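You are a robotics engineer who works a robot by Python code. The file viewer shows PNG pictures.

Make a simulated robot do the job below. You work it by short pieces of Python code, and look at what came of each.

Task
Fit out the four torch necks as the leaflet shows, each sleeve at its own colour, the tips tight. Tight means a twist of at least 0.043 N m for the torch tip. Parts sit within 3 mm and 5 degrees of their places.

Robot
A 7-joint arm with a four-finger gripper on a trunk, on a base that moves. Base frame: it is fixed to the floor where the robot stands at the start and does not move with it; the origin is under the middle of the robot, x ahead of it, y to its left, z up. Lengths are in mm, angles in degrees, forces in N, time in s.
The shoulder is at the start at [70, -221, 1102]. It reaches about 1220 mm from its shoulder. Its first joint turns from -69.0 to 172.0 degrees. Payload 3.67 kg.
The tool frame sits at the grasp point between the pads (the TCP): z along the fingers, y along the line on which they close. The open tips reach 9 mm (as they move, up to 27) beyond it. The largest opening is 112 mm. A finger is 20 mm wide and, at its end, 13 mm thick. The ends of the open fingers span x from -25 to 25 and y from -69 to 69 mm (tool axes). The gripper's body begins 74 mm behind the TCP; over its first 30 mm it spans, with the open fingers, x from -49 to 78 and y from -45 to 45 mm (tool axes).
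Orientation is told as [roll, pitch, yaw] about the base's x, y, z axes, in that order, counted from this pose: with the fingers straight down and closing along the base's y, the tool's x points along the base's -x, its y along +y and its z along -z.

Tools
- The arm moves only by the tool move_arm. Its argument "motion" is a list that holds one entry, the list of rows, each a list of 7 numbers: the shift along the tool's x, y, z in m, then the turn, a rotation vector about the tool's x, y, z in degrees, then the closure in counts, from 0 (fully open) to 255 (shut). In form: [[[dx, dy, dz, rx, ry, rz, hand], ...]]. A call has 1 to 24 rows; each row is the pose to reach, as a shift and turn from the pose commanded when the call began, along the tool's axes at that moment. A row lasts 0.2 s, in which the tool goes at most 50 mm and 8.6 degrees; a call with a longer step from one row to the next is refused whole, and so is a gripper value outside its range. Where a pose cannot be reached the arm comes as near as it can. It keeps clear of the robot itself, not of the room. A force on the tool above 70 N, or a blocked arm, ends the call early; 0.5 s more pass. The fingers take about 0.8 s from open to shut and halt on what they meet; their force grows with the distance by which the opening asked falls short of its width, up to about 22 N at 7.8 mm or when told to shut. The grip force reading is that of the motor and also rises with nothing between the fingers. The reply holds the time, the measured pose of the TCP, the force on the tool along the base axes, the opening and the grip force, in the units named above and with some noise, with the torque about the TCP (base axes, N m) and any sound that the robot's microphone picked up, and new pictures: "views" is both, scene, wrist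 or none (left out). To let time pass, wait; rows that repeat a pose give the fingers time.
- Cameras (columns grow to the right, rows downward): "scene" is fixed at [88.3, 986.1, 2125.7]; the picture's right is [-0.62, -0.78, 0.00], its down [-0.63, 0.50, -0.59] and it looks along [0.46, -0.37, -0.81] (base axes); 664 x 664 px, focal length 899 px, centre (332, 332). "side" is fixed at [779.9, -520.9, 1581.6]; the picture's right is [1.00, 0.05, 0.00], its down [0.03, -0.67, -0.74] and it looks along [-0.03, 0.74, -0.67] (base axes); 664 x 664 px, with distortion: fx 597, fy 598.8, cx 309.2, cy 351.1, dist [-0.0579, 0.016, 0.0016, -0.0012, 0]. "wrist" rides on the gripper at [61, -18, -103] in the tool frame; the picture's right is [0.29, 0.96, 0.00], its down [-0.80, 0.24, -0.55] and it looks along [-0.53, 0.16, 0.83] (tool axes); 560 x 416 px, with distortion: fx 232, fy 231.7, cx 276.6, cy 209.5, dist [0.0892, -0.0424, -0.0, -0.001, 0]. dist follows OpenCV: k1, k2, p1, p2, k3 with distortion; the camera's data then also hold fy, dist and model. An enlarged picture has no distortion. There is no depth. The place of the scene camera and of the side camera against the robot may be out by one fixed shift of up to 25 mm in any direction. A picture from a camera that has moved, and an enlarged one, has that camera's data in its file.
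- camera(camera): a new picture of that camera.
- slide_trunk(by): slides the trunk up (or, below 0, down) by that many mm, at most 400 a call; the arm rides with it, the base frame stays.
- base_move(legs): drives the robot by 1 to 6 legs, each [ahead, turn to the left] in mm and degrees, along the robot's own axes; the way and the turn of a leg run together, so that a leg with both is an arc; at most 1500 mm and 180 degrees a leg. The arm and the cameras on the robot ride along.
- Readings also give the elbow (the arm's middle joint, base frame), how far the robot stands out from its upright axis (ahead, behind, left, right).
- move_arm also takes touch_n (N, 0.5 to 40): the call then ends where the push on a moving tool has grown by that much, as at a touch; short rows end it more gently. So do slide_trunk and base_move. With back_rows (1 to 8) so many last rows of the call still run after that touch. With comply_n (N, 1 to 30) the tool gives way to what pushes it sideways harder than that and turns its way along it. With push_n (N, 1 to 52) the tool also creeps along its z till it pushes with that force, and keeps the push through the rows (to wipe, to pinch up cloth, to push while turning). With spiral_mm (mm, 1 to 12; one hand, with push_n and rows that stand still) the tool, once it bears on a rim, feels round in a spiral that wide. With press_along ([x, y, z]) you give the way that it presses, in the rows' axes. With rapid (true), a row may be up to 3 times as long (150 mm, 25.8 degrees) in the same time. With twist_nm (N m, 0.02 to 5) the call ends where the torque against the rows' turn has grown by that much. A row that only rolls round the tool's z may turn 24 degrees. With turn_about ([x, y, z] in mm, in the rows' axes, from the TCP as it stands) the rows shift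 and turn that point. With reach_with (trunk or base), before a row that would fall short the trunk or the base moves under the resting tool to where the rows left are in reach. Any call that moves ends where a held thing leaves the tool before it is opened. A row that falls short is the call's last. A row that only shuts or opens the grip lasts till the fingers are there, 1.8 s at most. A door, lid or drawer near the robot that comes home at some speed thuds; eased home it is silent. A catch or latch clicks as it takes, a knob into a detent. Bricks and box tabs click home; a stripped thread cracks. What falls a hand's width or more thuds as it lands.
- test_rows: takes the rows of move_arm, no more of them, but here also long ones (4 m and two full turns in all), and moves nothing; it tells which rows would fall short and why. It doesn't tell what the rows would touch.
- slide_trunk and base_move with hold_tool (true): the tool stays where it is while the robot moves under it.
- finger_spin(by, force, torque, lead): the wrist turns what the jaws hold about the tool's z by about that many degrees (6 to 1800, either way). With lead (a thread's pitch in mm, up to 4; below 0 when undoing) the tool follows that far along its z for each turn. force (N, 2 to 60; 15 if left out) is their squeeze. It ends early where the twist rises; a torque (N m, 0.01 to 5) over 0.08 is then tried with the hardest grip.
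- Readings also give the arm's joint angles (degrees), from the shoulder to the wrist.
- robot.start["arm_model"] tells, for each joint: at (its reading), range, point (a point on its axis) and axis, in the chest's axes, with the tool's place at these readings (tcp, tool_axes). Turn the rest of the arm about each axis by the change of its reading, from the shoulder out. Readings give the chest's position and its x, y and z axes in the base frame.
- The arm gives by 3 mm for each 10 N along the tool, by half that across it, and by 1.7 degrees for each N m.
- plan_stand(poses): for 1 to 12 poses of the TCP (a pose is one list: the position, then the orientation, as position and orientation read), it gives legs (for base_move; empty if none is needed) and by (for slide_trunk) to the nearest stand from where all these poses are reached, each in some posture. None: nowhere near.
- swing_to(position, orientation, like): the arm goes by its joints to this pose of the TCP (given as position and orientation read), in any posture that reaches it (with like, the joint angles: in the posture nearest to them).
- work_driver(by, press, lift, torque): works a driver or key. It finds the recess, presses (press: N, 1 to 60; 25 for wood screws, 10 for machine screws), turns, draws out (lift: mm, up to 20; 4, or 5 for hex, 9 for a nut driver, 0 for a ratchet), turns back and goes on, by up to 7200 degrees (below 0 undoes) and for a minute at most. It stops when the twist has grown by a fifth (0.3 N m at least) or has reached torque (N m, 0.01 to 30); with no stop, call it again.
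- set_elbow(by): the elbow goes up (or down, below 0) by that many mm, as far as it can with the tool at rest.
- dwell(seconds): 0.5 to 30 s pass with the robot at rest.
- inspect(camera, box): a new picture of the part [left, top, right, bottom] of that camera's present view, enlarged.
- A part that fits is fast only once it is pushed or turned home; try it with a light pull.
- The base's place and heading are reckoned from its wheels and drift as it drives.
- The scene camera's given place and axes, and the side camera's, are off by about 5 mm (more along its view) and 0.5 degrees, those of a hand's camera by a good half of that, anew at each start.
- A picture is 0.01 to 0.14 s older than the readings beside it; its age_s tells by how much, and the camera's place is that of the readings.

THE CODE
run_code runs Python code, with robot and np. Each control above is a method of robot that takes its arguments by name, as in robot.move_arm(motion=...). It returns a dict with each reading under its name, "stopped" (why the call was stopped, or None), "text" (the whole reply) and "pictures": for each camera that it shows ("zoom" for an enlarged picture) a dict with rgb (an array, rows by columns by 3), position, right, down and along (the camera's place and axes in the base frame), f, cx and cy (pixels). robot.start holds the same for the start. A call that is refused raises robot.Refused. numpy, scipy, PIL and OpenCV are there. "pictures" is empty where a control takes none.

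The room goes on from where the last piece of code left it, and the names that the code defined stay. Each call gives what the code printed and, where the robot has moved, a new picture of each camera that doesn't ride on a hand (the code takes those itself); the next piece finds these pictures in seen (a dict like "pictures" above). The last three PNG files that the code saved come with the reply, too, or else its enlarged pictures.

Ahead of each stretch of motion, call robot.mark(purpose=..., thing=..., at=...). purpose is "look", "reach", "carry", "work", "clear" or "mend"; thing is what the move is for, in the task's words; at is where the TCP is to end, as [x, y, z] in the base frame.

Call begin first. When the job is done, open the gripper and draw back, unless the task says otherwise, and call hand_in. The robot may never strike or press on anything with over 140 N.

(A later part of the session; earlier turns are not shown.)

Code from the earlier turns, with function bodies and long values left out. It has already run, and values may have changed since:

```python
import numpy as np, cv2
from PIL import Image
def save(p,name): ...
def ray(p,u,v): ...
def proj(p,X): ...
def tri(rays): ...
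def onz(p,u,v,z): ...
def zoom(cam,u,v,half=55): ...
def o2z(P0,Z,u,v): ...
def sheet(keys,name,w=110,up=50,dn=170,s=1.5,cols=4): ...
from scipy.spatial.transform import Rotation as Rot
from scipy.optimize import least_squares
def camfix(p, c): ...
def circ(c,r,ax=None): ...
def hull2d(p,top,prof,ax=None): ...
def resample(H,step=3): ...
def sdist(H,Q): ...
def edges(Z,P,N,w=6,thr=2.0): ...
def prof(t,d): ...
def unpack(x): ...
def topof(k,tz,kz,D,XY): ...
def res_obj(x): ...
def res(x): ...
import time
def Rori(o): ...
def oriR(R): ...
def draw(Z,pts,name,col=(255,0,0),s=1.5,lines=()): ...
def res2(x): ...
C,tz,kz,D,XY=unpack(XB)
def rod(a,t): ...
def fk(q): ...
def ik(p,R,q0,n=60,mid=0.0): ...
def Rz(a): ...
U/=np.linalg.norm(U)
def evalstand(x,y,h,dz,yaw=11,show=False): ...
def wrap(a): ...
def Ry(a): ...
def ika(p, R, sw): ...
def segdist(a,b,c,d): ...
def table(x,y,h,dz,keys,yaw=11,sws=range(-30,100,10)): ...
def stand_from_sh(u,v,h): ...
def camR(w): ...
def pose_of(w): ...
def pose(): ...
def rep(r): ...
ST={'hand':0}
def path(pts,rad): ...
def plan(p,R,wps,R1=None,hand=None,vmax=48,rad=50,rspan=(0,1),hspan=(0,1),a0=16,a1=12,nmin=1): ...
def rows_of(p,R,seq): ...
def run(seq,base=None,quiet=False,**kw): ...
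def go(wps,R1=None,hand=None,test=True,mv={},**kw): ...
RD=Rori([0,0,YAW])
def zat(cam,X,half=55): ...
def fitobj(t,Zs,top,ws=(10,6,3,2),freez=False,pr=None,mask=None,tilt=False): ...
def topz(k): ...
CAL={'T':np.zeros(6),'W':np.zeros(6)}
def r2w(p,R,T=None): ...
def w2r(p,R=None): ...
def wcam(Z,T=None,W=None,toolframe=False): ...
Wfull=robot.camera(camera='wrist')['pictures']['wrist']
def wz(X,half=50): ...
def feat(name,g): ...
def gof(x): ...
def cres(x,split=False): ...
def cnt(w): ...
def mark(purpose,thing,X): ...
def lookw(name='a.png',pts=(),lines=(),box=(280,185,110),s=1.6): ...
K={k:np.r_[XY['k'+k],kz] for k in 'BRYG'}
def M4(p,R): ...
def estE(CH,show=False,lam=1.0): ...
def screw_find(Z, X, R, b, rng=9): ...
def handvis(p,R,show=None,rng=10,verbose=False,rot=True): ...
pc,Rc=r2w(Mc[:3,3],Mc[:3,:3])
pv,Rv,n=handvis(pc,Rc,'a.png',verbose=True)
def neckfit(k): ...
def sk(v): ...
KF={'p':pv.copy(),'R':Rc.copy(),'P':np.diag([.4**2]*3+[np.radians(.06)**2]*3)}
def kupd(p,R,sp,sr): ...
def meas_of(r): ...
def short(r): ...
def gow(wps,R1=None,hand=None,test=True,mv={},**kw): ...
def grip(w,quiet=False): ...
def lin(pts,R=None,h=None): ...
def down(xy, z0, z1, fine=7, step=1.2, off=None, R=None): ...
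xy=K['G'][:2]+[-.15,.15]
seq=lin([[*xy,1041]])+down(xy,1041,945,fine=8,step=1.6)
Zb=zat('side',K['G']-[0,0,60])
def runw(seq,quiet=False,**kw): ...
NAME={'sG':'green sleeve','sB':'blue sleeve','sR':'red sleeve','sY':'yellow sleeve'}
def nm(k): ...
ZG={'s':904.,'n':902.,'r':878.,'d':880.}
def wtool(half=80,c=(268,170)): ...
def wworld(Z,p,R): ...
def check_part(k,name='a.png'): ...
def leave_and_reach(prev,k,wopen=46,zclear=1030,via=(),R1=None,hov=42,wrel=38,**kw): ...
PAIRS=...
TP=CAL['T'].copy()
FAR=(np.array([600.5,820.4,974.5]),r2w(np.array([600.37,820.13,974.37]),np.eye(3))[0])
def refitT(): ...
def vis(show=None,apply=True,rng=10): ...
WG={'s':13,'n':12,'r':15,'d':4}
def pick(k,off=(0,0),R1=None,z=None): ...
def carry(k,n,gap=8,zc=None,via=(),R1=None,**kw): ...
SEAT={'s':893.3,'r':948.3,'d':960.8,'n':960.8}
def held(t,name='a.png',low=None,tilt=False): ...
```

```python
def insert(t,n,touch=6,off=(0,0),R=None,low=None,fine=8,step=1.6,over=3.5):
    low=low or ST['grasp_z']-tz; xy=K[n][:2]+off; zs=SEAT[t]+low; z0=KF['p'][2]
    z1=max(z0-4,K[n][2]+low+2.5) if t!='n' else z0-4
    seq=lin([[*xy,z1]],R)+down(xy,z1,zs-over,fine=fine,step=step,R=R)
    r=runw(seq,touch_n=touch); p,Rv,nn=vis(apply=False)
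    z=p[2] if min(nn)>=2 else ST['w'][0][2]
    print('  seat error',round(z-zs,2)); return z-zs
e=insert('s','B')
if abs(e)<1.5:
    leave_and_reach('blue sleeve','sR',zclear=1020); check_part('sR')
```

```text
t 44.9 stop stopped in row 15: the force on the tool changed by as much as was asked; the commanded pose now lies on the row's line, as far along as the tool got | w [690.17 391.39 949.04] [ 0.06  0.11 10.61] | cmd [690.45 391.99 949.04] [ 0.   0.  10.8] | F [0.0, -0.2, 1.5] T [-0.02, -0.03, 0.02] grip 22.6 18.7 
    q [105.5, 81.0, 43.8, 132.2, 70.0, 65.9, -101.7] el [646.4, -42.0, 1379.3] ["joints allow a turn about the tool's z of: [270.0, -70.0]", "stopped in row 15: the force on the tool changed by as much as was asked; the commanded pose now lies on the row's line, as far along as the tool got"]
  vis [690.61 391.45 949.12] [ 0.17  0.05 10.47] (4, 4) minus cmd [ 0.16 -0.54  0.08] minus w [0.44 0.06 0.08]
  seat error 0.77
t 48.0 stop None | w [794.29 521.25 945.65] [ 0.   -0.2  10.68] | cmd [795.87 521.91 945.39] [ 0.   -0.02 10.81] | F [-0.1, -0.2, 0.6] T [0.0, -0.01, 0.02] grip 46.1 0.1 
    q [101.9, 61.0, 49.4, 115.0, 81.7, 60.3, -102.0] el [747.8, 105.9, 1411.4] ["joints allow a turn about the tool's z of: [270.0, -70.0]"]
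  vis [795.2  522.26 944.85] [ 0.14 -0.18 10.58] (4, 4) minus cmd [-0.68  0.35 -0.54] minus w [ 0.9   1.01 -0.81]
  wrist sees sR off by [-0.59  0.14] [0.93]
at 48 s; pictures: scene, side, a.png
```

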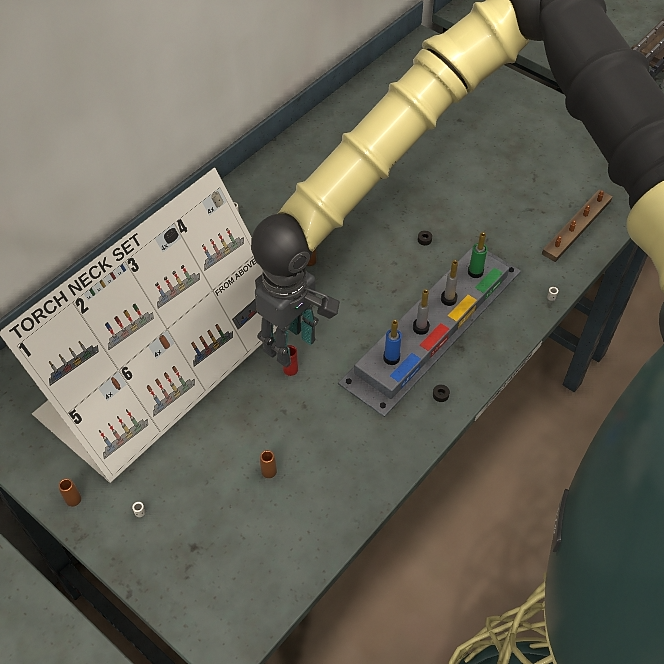

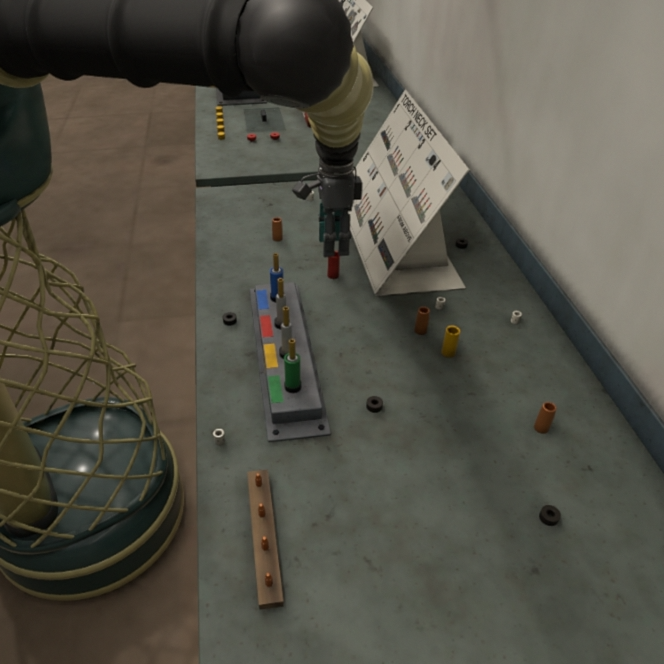

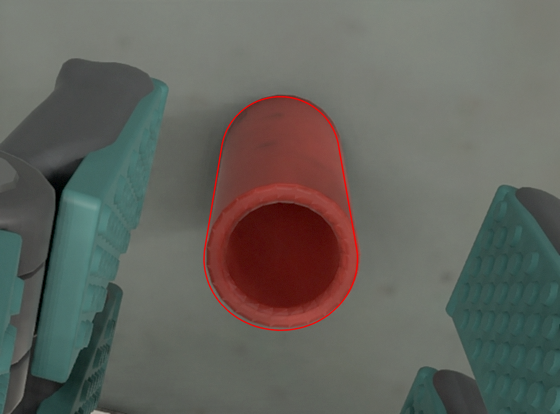

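```python
pick('sR'); carry('sR','R'); p,R,n=vis(); x=held('s','b.png')
if min(n)>=2 and np.abs(x[:2]).max()<1.2:
    e=insert('s','R')
    if abs(e)<1.6:
        leave_and_reach('red sleeve','sY',zclear=1020); check_part('sY')
```

```text
vis [798.   522.03 904.29] [ 0.14 -0.11 10.62] (4, 4) minus cmd [1.37 0.06 0.35] minus w [0.33 0.58 0.61]
t 50.1 stop None | w [797.51 521.74 903.59] [ 0.08 -0.07 10.64] | cmd [796.79 521.93 903.87] [ 0.   -0.01 10.77] | F [0.3, -0.2, 0.8] T [-0.03, -0.05, 0.02] grip 23.9 21.0 
    q [98.5, 59.4, 48.7, 112.5, 80.1, 57.0, -101.7] el [753.8, 122.4, 1394.8] ['mean force: [0.4, -0.17, 0.61]', "joints allow a turn about the tool's z of: [270.0, -70.0]"]
t 52.7 stop None | w [ 707.14  312.61 1047.56] [-0.06  0.01 10.68] | cmd [ 705.92  313.1  1046.72] [-0.    0.01 10.8 ] | F [-0.7, -1.1, -0.4] T [0.03, 0.0, -0.01] grip 23.9 20.6 
    q [118.1, 99.2, 48.9, 135.3, 77.4, 84.0, -117.9] el [534.0, -130.3, 1331.6] ["joints allow a turn about the tool's z of: [290.0, -50.0]"]
  vis [ 706.9   312.98 1047.67] [ 0.16  0.01 10.54] (4, 4) minus cmd [ 0.98 -0.12  0.96] minus w [-0.24  0.37  0.11]
  held: x,y (yaw 0), lower end [-1.47 -0.16] 55.83179443661212 expected 55.77905920817955 tilt% [-0.  0.] [0.7]
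at 53 s; pictures: scene, side, b.png
```

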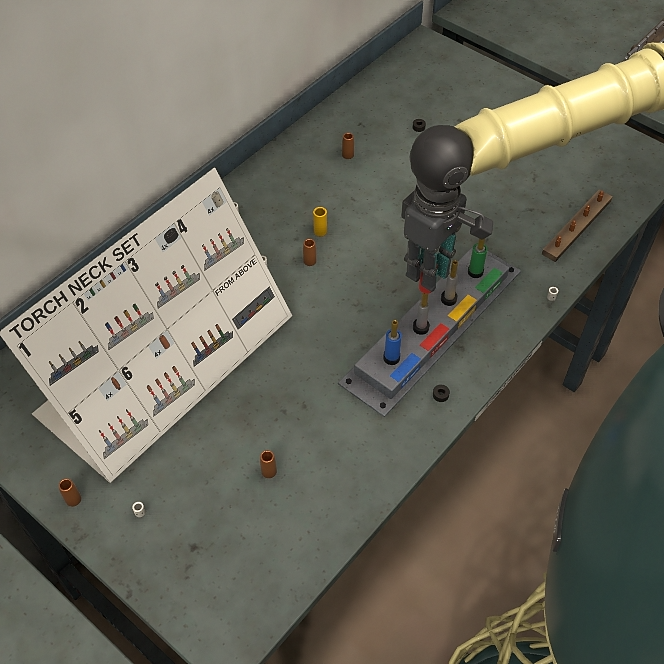

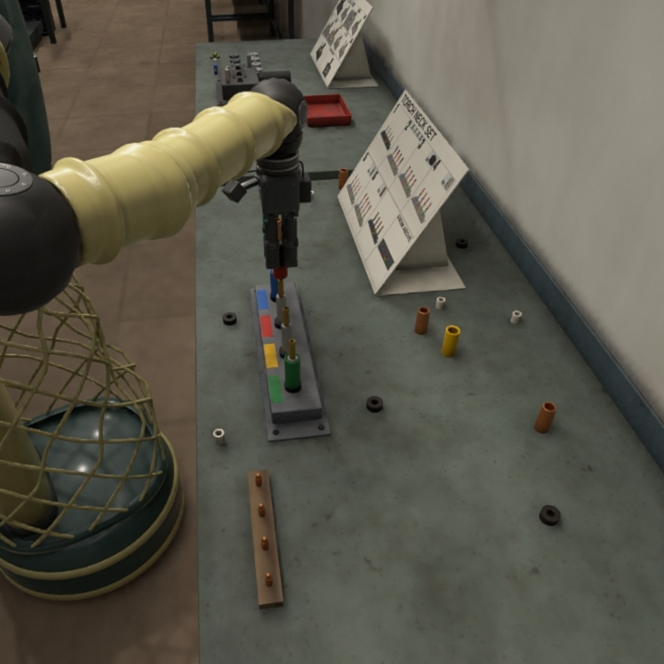

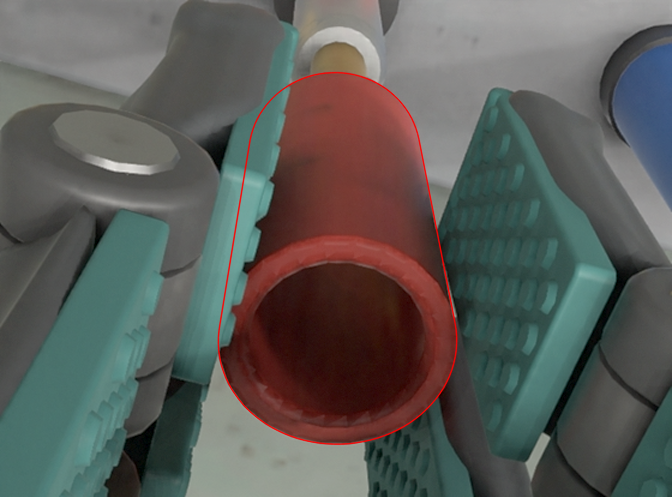

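```python
def lowfit(t,p,R,guess_off=(0,0,0),low=None,vismm=20,name='b.png'):
    low=low or ST['grasp_z']-tz; h=D[t][1]; bot=p+R@[0,0,low]+guess_off
    Zs=[zat(c,bot+[0,0,10]) for c in('scene','side')]
    masks=[(lambda P,v=proj(Z,bot+[0,0,3])[1]:P[:,1]>v) for Z in Zs]
    x,info,_,H=fitobj(t,Zs,bot+[0,0,h],ws=(6,3,2),freez=True,mask=masks)
    Image.fromarray(np.hstack([draw(Z,[],None,s=2,lines=[h_])[364:964,364:964] for Z,h_ in zip(Zs,H)])).save(name)
    print('  lower end',x[:3]-[0,0,h],'off tool axis',x[:2]-(p+R@[0,0,low])[:2],'low',p[2]-x[2]+h,info); return x[:3]-[0,0,h]
b=lowfit('s',p,R,-1.5*U)
o=b[:2]-p[:2]
e=insert('s','R',off=-(o+(-1.65*U[:2]))/2)
if abs(e)<1.6:
    leave_and_reach('red sleeve','sY',zclear=1020); check_part('sY')
```

```text
lower end [705.62 312.13 992.08] off tool axis [-1.24 -1.01] low 55.59150269483189 [0.21, 0.22]
t 57.9 stop stopped in row 16: the force on the tool changed by as much as was asked; the commanded pose now lies on the row's line, as far along as the tool got | w [705.74 314.02 949.63] [-0.02  0.01 10.76] | cmd [706.94 313.83 949.63] [ 0.   0.  10.8] | F [1.4, -1.1, 0.1] T [-0.02, -0.04, 0.03] grip 23.4 20.8 
    q [112.6, 93.8, 39.3, 131.1, 69.4, 70.3, -114.6] el [566.2, -112.3, 1349.0] ["joints allow a turn about the tool's z of: [310.0, -50.0]", "stopped in row 16: the force on the tool changed by as much as was asked; the commanded pose now lies on the row's line, as far along as the tool got"]
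  vis [706.06 313.94 949.31] [ 0.09 -0.04 10.58] (4, 4) minus cmd [-0.88  0.11 -0.32] minus w [ 0.32 -0.09 -0.32]
  seat error 0.23
t 61.5 stop None | w [1009.29  288.85  945.68] [ 0.01  0.2  10.7 ] | cmd [1008.58  289.52  945.36] [ 0.    0.01 10.79] | F [0.7, -0.3, -0.2] T [-0.01, -0.02, 0.02] grip 45.3 0.1 
    q [107.6, 73.0, 43.3, 88.6, 96.6, 60.6, -144.5] el [690.6, 11.4, 1399.1] ["joints allow a turn about the tool's z of: [320.0, -20.0]"]
  vis [1009.16  289.79  944.86] [ 0.13 -0.01 10.62] (4, 4) minus cmd [ 0.58  0.27 -0.5 ] minus w [-0.13  0.94 -0.82]
  wrist sees sY off by [0.02 0.13] [0.89]
at 62 s; pictures: scene, side, b.png, a.png
```

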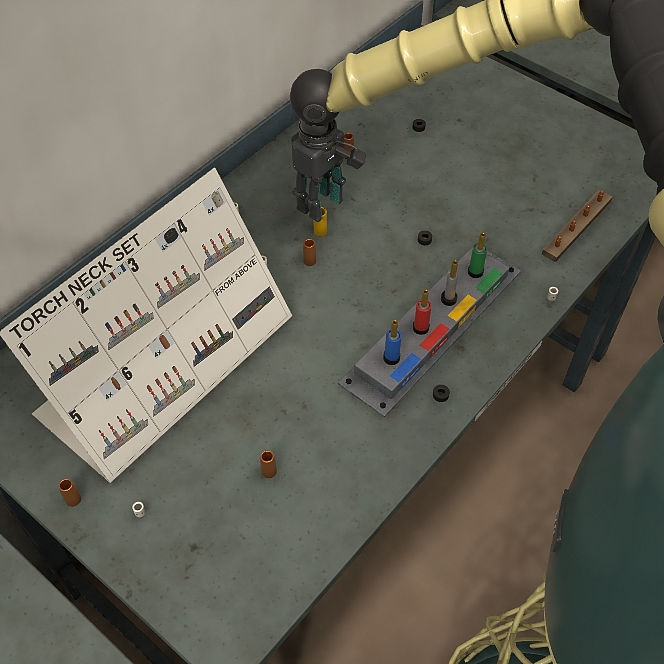

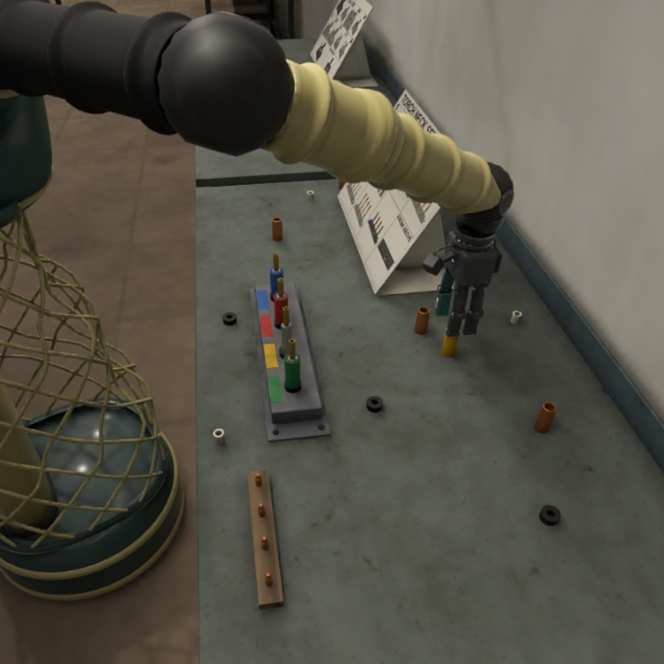

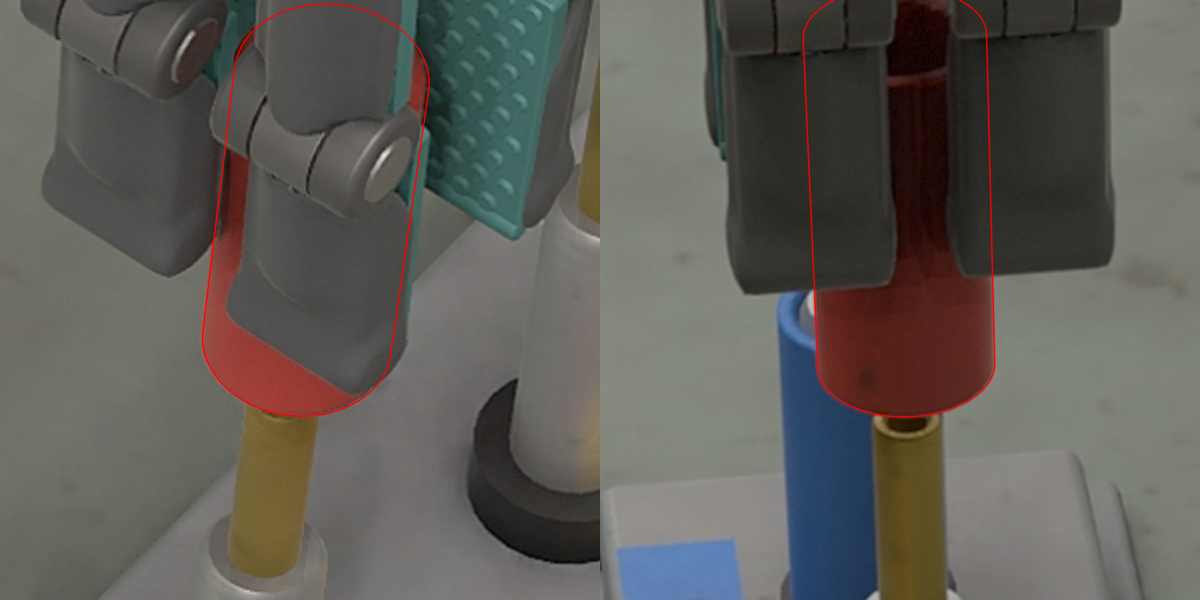

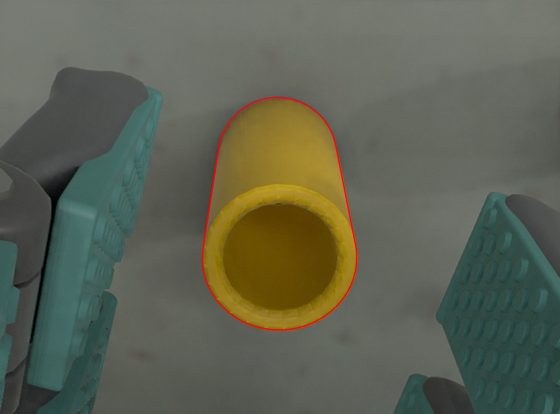

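```python
def pick(k,off=(0,0),R1=None,z=None,wg=None,toff=0):
    R1=RD if R1 is None else R1; G=np.r_[XY[k]+off,ZG[k[0]] if z is None else z]; wg=WG[k[0]] if wg is None else wg
    seq=plan(KF['p'],KF['R'],[G+[0,0,min(25,(KF['p'][2]-G[2])*.6)],G],R1,hand=cnt(wg+22),a0=10,a1=6,rad=10,rspan=(0,.5),hspan=(.4,1))
    runw(seq,quiet=True); p,R,n=vis(apply=False); ok=min(n)>=2; ST['grasp_z']=(p[2] if ok else KF['p'][2])
    e=np.r_[(G-p)[:2],0]*ok
    if abs(e@R1[:,0])>.7:
        print('  centring by',e); q=KF['p']+e
        return runw([(q,KF['R'],cnt(wg+15)),(q,KF['R'],cnt(wg))])
    return grip(wg)
def toolxy(x,R): return (R@np.array([-x[0],x[1],0]))[:2]
pick('sY'); carry('sY','Y'); p,R,n=vis(); x=held('s','b.png')
if min(n)>=2 and np.abs(x[:2]).max()<2:
    e=insert('s','Y',off=-toolxy(x-[.15,0,0,0,0],R))
    if abs(e)<1.6:
        leave_and_reach('yellow sleeve','r2',zclear=1020,hov=52,wopen=48); check_part('r2')
```

```text
vis [1007.59  290.78  904.16] [ 0.05 -0.21 10.7 ] (4, 4) minus cmd [-0.76  0.7   0.15] minus w [-0.87 -0.44  0.16]
t 63.6 stop None | w [1007.67  290.04  903.49] [-0.1  -0.05 10.74] | cmd [1008.23  290.07  903.91] [-0.01 -0.01 10.8 ] | F [-0.2, -0.4, -0.2] T [-0.01, 0.01, -0.06] grip 22.9 18.9 
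    q [103.6, 71.1, 42.4, 86.8, 97.2, 55.8, -144.6] el [704.2, 25.0, 1395.1] ['mean force: [-0.18, 0.45, 0.02]', "joints allow a turn about the tool's z of: [320.0, -20.0]"]
t 66.7 stop None | w [ 719.98  232.75 1047.  ] [-0.07 -0.1  10.72] | cmd [ 720.35  234.03 1046.47] [ 0.   -0.   10.81] | F [0.7, -0.3, 0.1] T [0.02, -0.01, -0.04] grip 22.6 18.8 
    q [120.3, 110.9, 51.7, 132.8, 75.6, 90.1, -130.9] el [445.7, -167.8, 1277.9] ["joints allow a turn about the tool's z of: [310.0, -40.0]"]
  vis [ 719.48  234.14 1047.01] [ 0.13 -0.18 10.51] (4, 4) minus cmd [-0.87  0.11  0.54] minus w [-0.5   1.39  0.01]
  held: x,y (yaw 0), lower end [-0.28 -0.23] 55.05192213151349 expected 55.655159618436414 tilt% [ 0. -0.] [0.7]
t 72.0 stop stopped in row 15: the force on the tool changed by as much as was asked; the commanded pose now lies on the row's line, as far along as the tool got | w [720.45 235.22 949.13] [-0.11 -0.12 10.74] | cmd [720.88 234.89 949.13] [ 0.   0.  10.8] | F [-1.3, -0.6, 1.8] T [0.01, 0.01, 0.01] grip 22.6 18.4 
    q [117.3, 107.4, 40.2, 128.5, 68.5, 77.0, -129.2] el [467.5, -158.8, 1293.5] ["joints allow a turn about the tool's z of: [320.0, -40.0]", "stopped in row 15: the force on the tool changed by as much as was asked; the commanded pose now lies on the row's line, as far along as the tool got"]
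  vis [720.5  234.81 948.65] [ 0.11 -0.18 10.62] (4, 4) minus cmd [-0.38 -0.08 -0.48] minus w [ 0.05 -0.41 -0.48]
  seat error -0.31
t 75.7 stop None | w [869.14 154.08 913.89] [-0.02 -0.02 10.79] | cmd [869.03 152.2  913.32] [-0.   -0.   10.81] | F [-1.1, -0.5, 0.5] T [0.04, -0.03, 0.01] grip 47.6 0.1 
    q [117.0, 99.3, 39.6, 107.5, 77.2, 69.1, -143.7] el [527.2, -134.2, 1327.1] ["joints allow a turn about the tool's z of: [320.0, -20.0]"]
  vis [868.96 153.53 914.35] [ 0.07 -0.1  10.65] (4, 4) minus cmd [-0.07  1.33  1.02] minus w [-0.19 -0.55  0.45]
  wrist sees r2 off by [-0.44  0.09] [0.94]
at 76 s; pictures: scene, side, b.png, a.png
```

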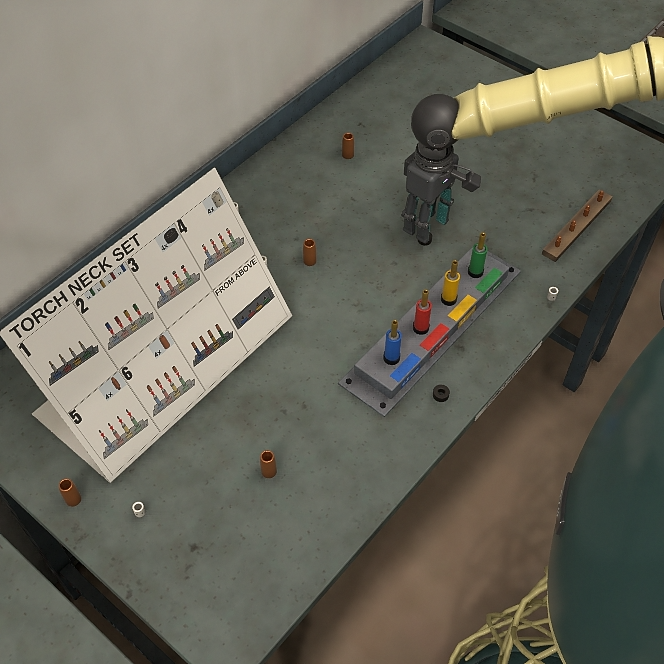

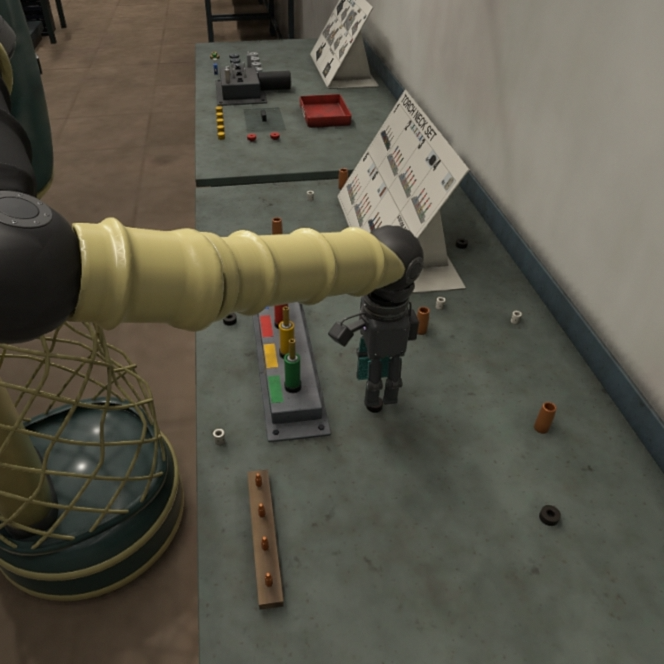

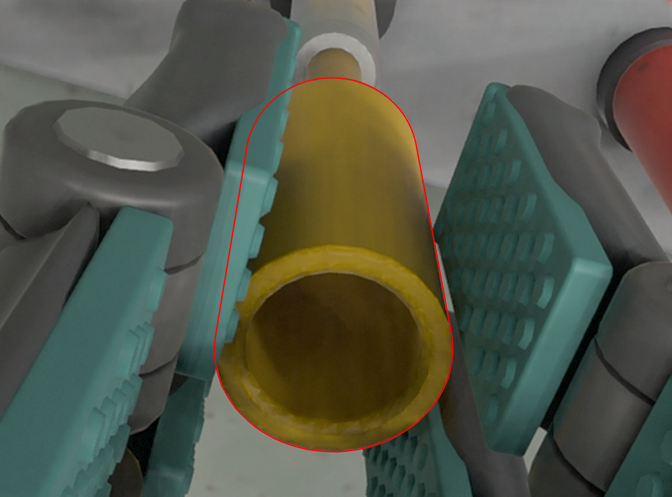

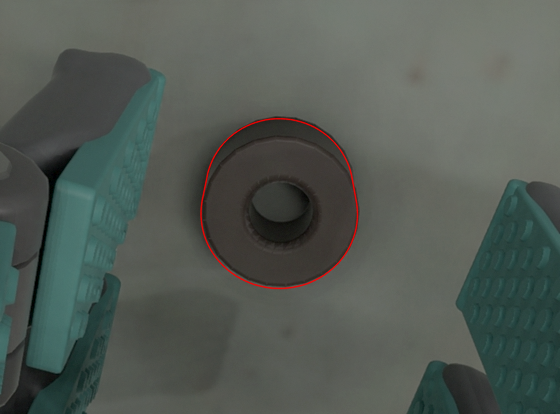

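```python
pick('r2'); carry('r2','Y',gap=6); p,R,n=vis(); x=held('r','a.png')
def both(X,name='b.png',L=(),w=330,s=2):
    Zs=[zat(c,X) for c in('scene','side')]; c=int(332*s)
    Image.fromarray(np.hstack([draw(Z,[],None,s=s,lines=[hull2d(Z,*l) for l in L])[c-w:c+w,c-w:c+w] for Z in Zs])).save(name)
low=ST['grasp_z']-tz
both(K['Y']+[0,0,10],L=[(p+R@[0,0,low-12.44],prof('r',D['r']))])
```

```text
vis [869.47 150.4  876.62] [ 0.05 -0.04 10.76] (4, 4) minus cmd [ 0.31 -1.09 -0.97] minus w [-0.57 -0.02  0.49]
t 78.4 stop None | w [869.5  150.64 876.19] [ 0.05  0.12 10.81] | cmd [869.21 151.36 877.32] [ 0.01  0.01 10.8 ] | F [-0.1, -0.6, 1.0] T [-0.01, -0.01, -0.02] grip 25.1 19.9 
    q [115.7, 96.3, 34.7, 104.1, 78.7, 62.2, -144.3] el [545.0, -124.8, 1336.1] ['mean force: [-0.17, -0.04, 0.68]', "joints allow a turn about the tool's z of: [320.0, -20.0]"]
t 81.5 stop None | w [ 717.74  238.73 1019.17] [-0.12  0.05 10.85] | cmd [ 719.92  235.5  1017.29] [-0.01  0.   10.79] | F [0.4, -0.1, 1.0] T [-0.01, 0.06, 0.0] grip 25.1 19.7 
    q [118.2, 109.6, 49.1, 131.9, 73.7, 85.9, -130.2] el [459.0, -165.5, 1286.0] ["joints allow a turn about the tool's z of: [310.0, -40.0]"]
  vis [ 717.99  238.11 1018.31] [ 0.03 -0.06 10.69] (4, 4) minus cmd [-1.93  2.61  1.03] minus w [ 0.24 -0.62 -0.86]
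  held: x,y (yaw 0), lower end [ 0.46 -0.06] 28.275070658189794 expected 28.11815487529168 tilt% [ 0. -0.] [0.72]
at 82 s; pictures: scene, side, a.png, b.png
```

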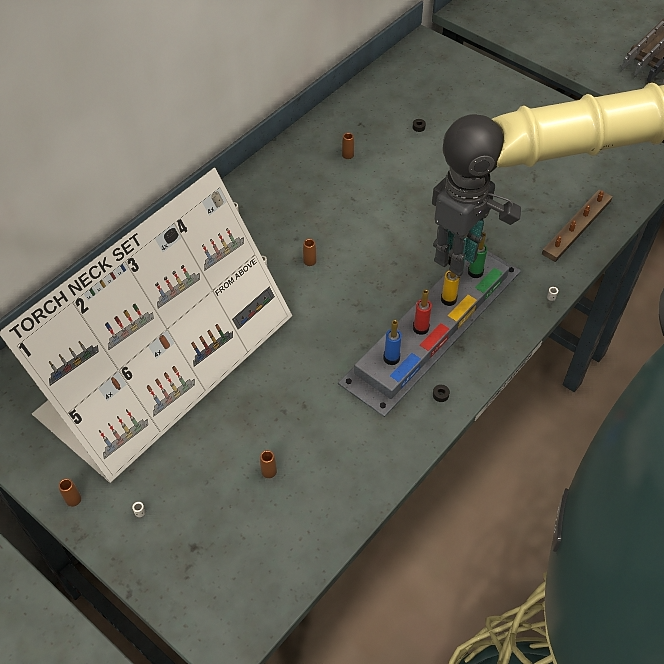

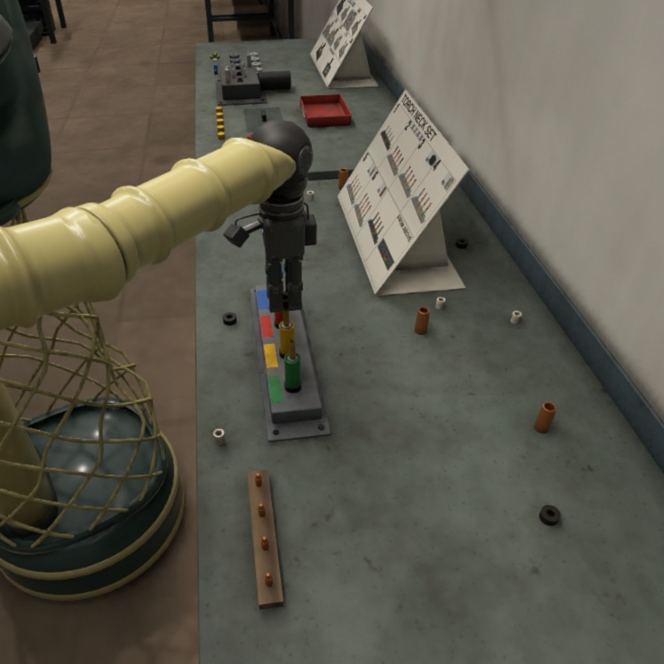

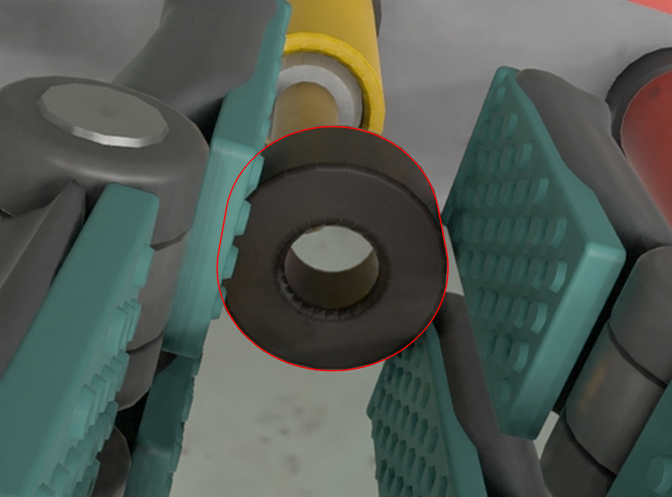

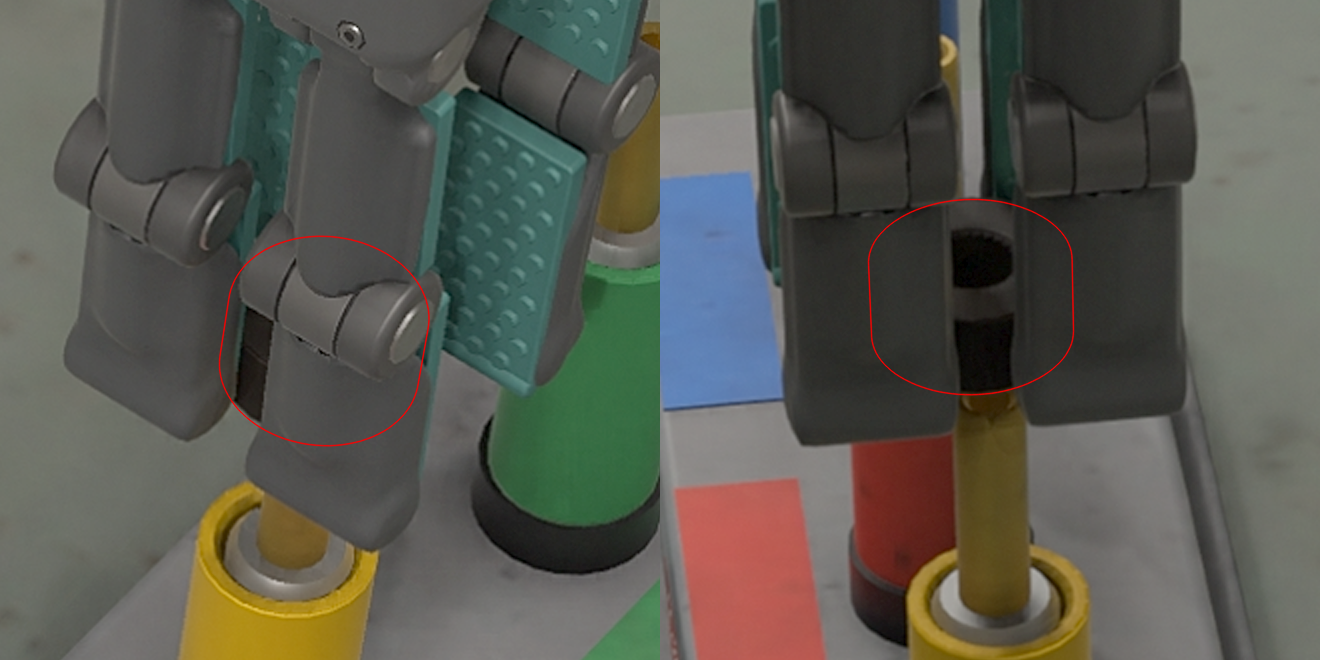

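```python
for i in range(3):
    time.sleep(1.0); p,R,n=vis(apply=False); print(r2w(*pose())[0])
print(ST['r']['text'])
```

```text
vis [ 717.99  238.2  1018.32] [ 0.06 -0.06 10.7 ] (4, 4) minus cmd [0.   0.09 0.  ] minus w [ 0.24 -0.49 -0.8 ]
[ 717.51  238.46 1019.5 ]
  vis [ 717.99  238.2  1018.32] [ 0.06 -0.06 10.7 ] (4, 4) minus cmd [0.   0.09 0.  ] minus w [ 0.24 -0.49 -0.8 ]
[ 717.51  238.46 1019.5 ]
  vis [ 718.01  238.18 1018.32] [ 0.06 -0.07 10.69] (4, 4) minus cmd [0.03 0.07 0.01] minus w [ 0.26 -0.51 -0.79]
[ 717.51  238.46 1019.5 ]
t: 81.5
position: [720.2, 235.3, 1019.8]
orientation: [-0.2, 0.0, 10.6]
force: [0.4, -0.1, 1.0]
ft_torque: [-0.01, 0.06, 0.0]
grip_width: 25.1
finger_force: 19.7
joint angles: [118.2, 109.6, 49.1, 131.9, 73.7, 85.9, -130.2]
elbow: [459.0, -165.5, 1286.0]
joints allow a turn about the tool's z of: [310.0, -40.0]
trunk travel left (down, up): [-826.0, 14.0]
robot x, y, heading: [89.5, 462.5, 34.4]
stands out: [447.0, 280.0, 300.0, 808.0]
chest position: [88.9, 461.3, 1376.7]
chest axes: [[0.8265, 0.563, -0.0001], [-0.563, 0.8265, -0.0009], [-0.0004, 0.0008, 1.0]]
at 82 s; pictures: 230_zoom.png, 232_zoom.png, 233_zoom.png
```

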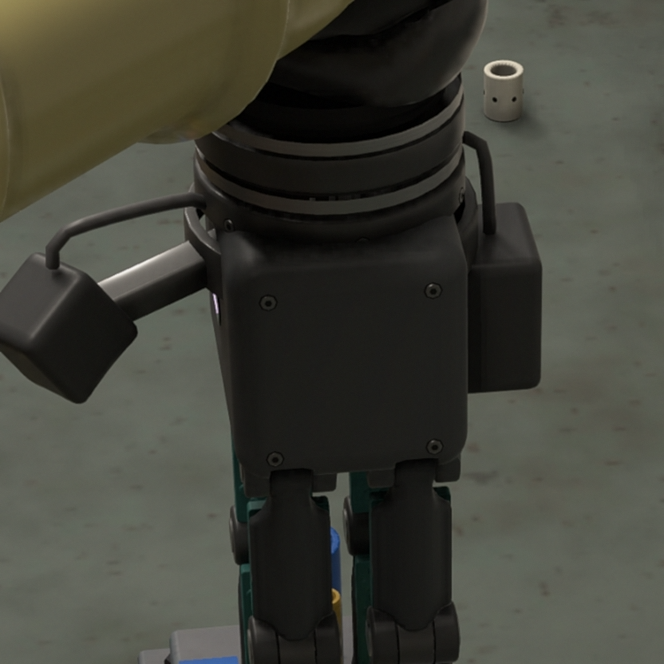

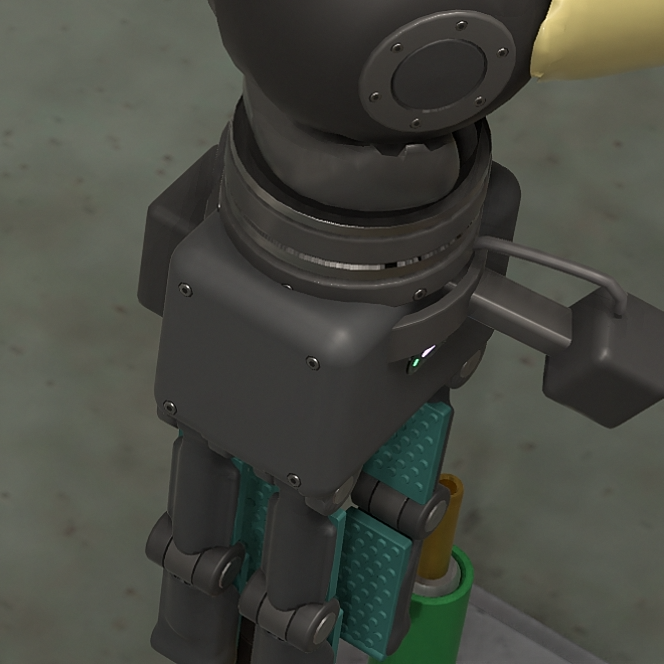

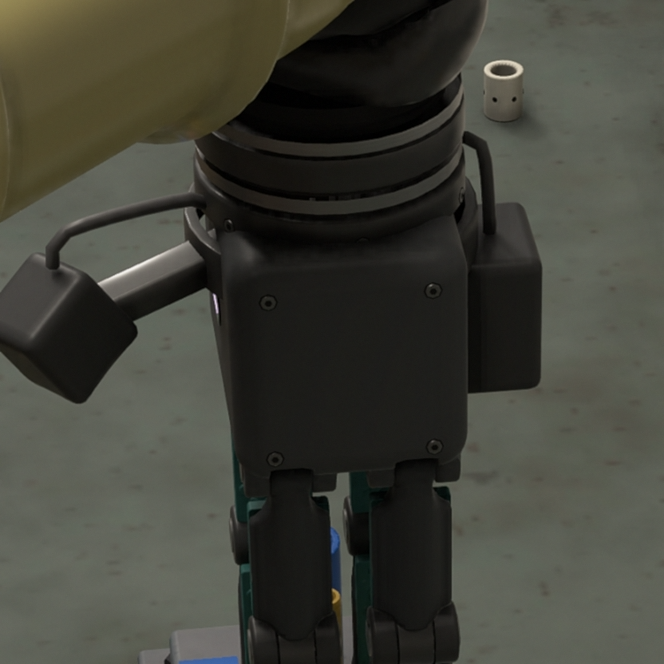

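```python
xy=K['Y'][:2]-toolxy(x-[.15,0,0,0,0],R)
z=K['Y'][2]+low+3
a=KF['p'].copy(); b=np.r_[xy,z]; b[:2]=a[:2]+(b-a)[:2]*.75
r=runw(lin([a+(b-a)*f for f in(.4,.8,1)])); p,R,n=vis(apply=False); print('target',xy,z,r['chest position'],r['chest axes'][2])
```

```text
t 83.3 stop None | w [ 721.21  230.38 1012.28] [ 0.13  0.1  10.86] | cmd [ 719.88  234.65 1013.49] [ 0.01  0.   10.81] | F [0.0, -1.0, -0.6] T [0.0, 0.03, 0.0] grip 25.1 20.3 
    q [117.9, 110.1, 48.8, 131.2, 73.4, 85.3, -131.2] el [449.2, -165.1, 1287.1] ["joints allow a turn about the tool's z of: [310.0, -40.0]"]
  vis [ 721.66  231.14 1012.47] [-0.07  0.01 11.19] (4, 1) minus cmd [ 1.78 -3.51 -1.02] minus w [0.45 0.76 0.19]
target [720.18 234.58] 1013.7181548752917 [90.5, 458.9, 1377.4] [0.0006, -0.0008, 1.0]
at 83 s; pictures: scene, side, 236_zoom.png, 237_zoom.png
```

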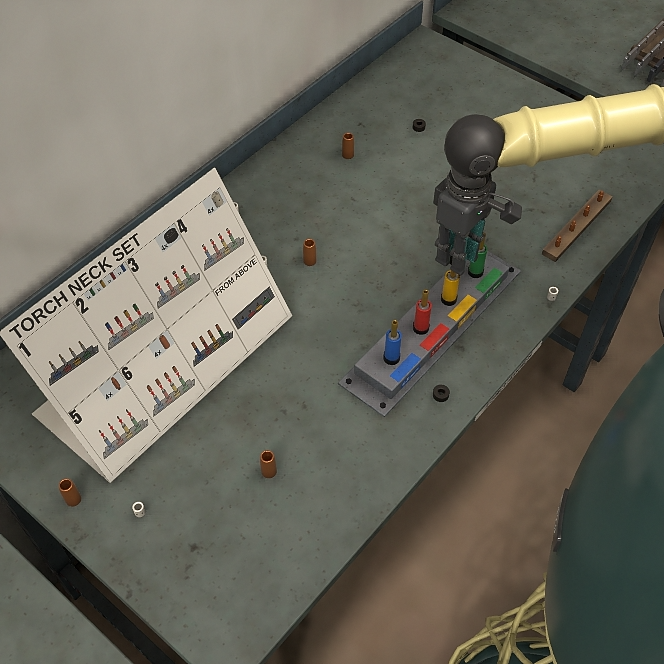

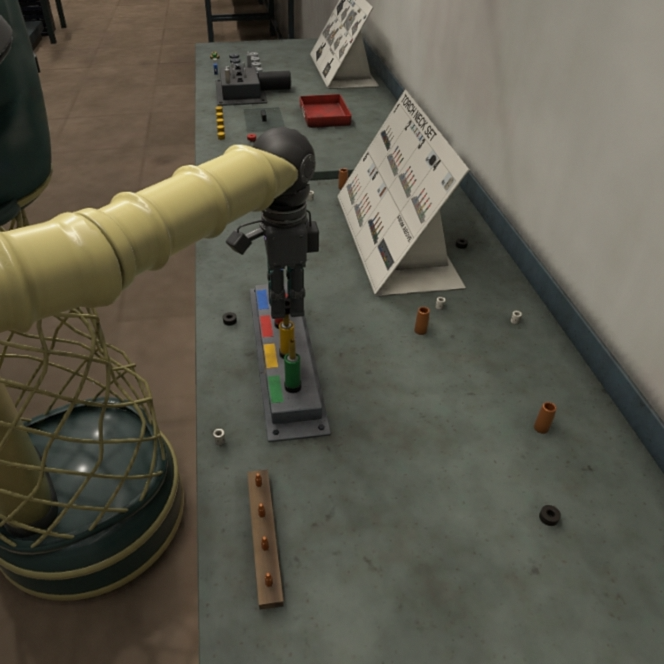

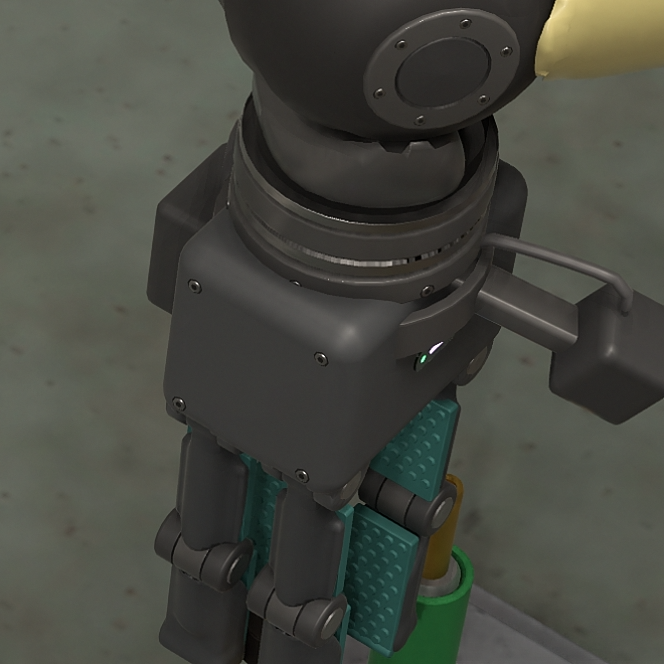

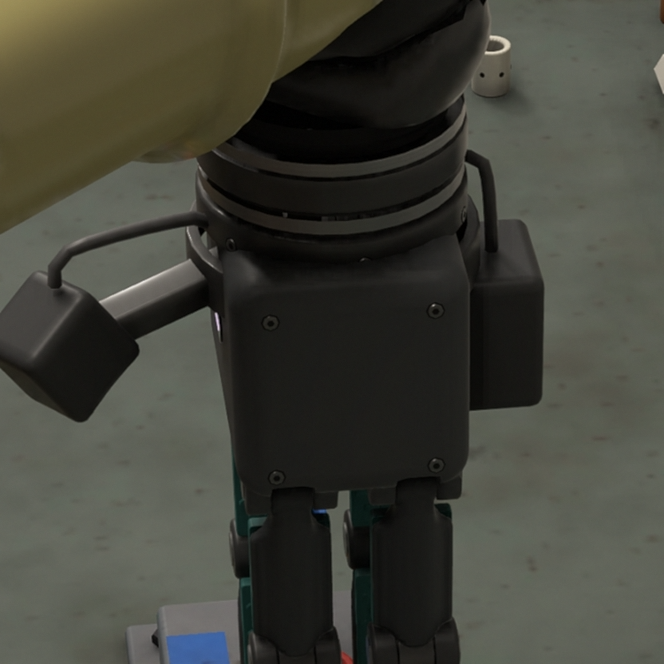

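```python
SW=[(81.5,717.99,238.15,1018.3,-.0004,.0008)]
KF['p']=np.array([720.7,233.3,1013.3])
p,R,n=handvis(*ST['w'],rng=12); print(p,n); SW.append((83.3,*p,.0006,-.0008))
for d in(.5,.6,.5,.7):
    r=robot.dwell(seconds=d); ST['r']=r; ST['w']=meas_of(r); p,R,n=handvis(*ST['w'],rng=12)
    print(r['t'],p,n,ST['w'][0],r['chest position'],r['chest axes'][2],r['force']); SW.append((r['t'],*p,*r['chest axes'][2][:2]))
```

```text
[ 721.43  231.06 1011.45] (4, 4)
83.8 [ 721.45  230.94 1011.4 ] (4, 4) [ 720.23  230.13 1012.22] [90.4, 459.1, 1377.5] [0.0005, -0.0007, 1.0] [-0.5, -0.6, -0.5]
84.4 [ 721.41  230.98 1011.46] (4, 4) [ 720.23  230.23 1012.32] [90.3, 459.2, 1377.5] [0.0005, -0.0005, 1.0] [0.3, -0.5, 0.1]
84.9 [ 721.33  231.07 1011.51] (4, 4) [ 720.23  230.23 1012.32] [90.3, 459.2, 1377.5] [0.0005, -0.0005, 1.0] [-0.2, 0.1, 0.1]
85.6 [ 721.33  231.07 1011.52] (4, 4) [ 720.13  230.23 1012.32] [90.2, 459.2, 1377.5] [0.0004, -0.0005, 1.0] [0.3, -0.4, 0.0]
at 86 s; pictures: scene, side, 249_zoom.png, 251_zoom.png, 252_zoom.png
```

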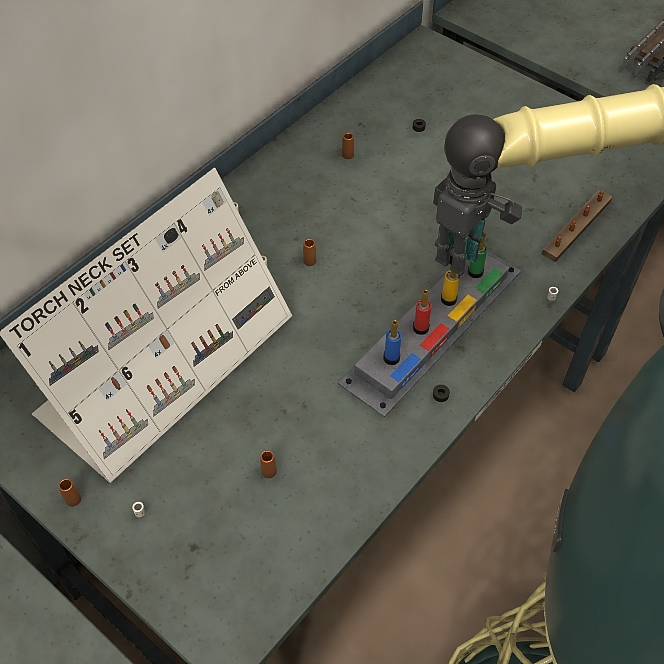

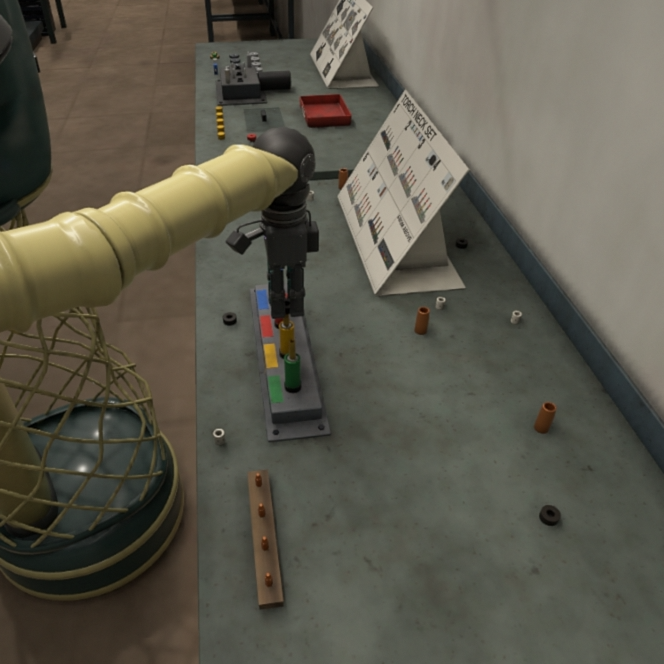

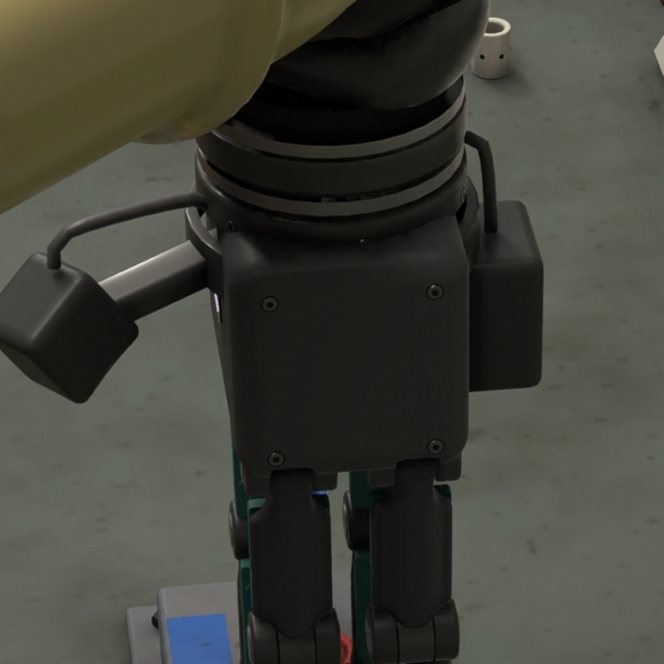

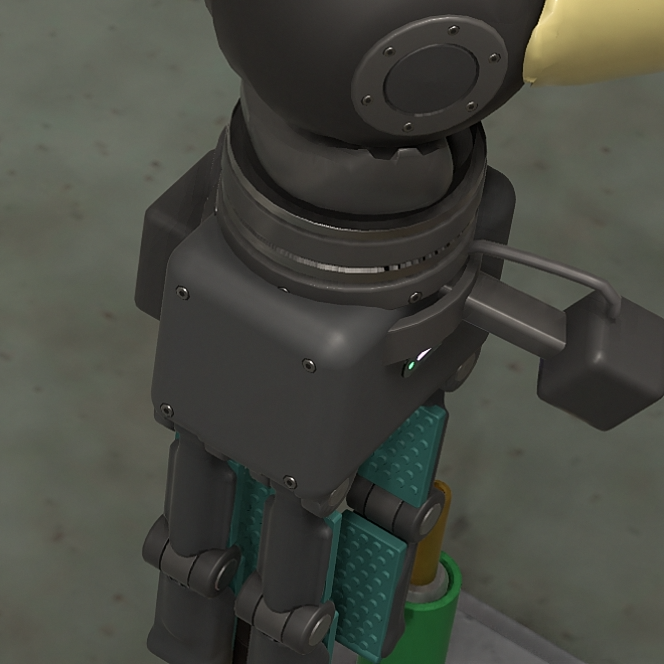

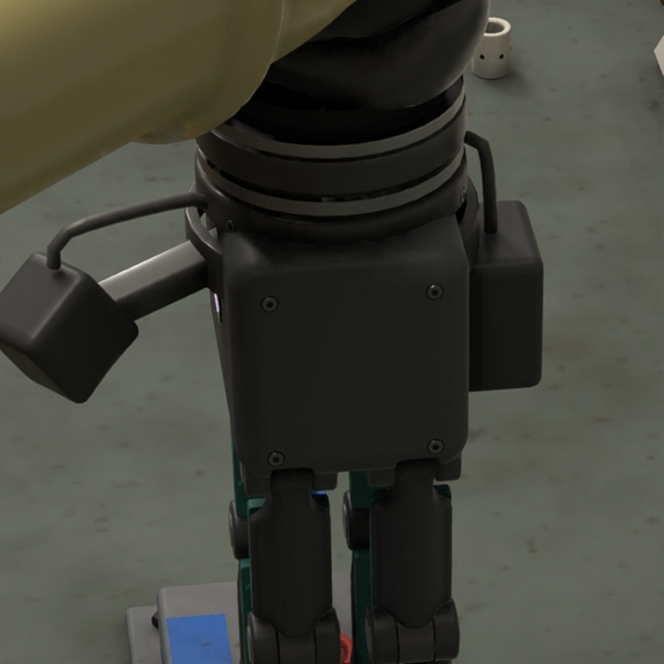

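```python
KF['p']=p.copy(); KF['P'][:3,:3]=np.eye(3)*.1; KF['P'][:3,3:]=0; KF['P'][3:,:3]=0
a=p.copy(); b=np.r_[xy,1012.3]
r=runw(lin([a+(b-a)*f for f in(.4,.8,1)])); p,R,n=handvis(KF['p'],KF['R']); print(p,p-b,n,r['chest axes'][2])
if np.linalg.norm((p-b)[:2])<.7:
    KF['p']=p.copy(); zs=SEAT['r']+low
    r=runw(lin([[*xy,z] for z in (1011,1009.5,1008)])+down(xy,1008,zs-3.5,fine=7,step=1.6),touch_n=6); p,R,n=vis(apply=False); print('seat error',p[2]-zs)
```

```text
t 87.3 stop None | w [ 720.47  234.03 1012.55] [ 0.06  0.12 10.81] | cmd [ 720.23  234.48 1012.35] [ 0.   0.  10.8] | F [0.2, 0.7, 0.4] T [0.02, 0.0, 0.02] grip 25.1 20.2 
    q [118.0, 109.7, 48.7, 131.3, 73.5, 85.2, -130.7] el [453.2, -165.2, 1286.5] ["joints allow a turn about the tool's z of: [310.0, -40.0]"]
[ 720.95  234.23 1012.33] [ 0.77 -0.35  0.03] (4, 4) [0.0004, -0.0006, 1.0]
at 87 s; pictures: scene, side, 255_zoom.png, 256_zoom.png
```

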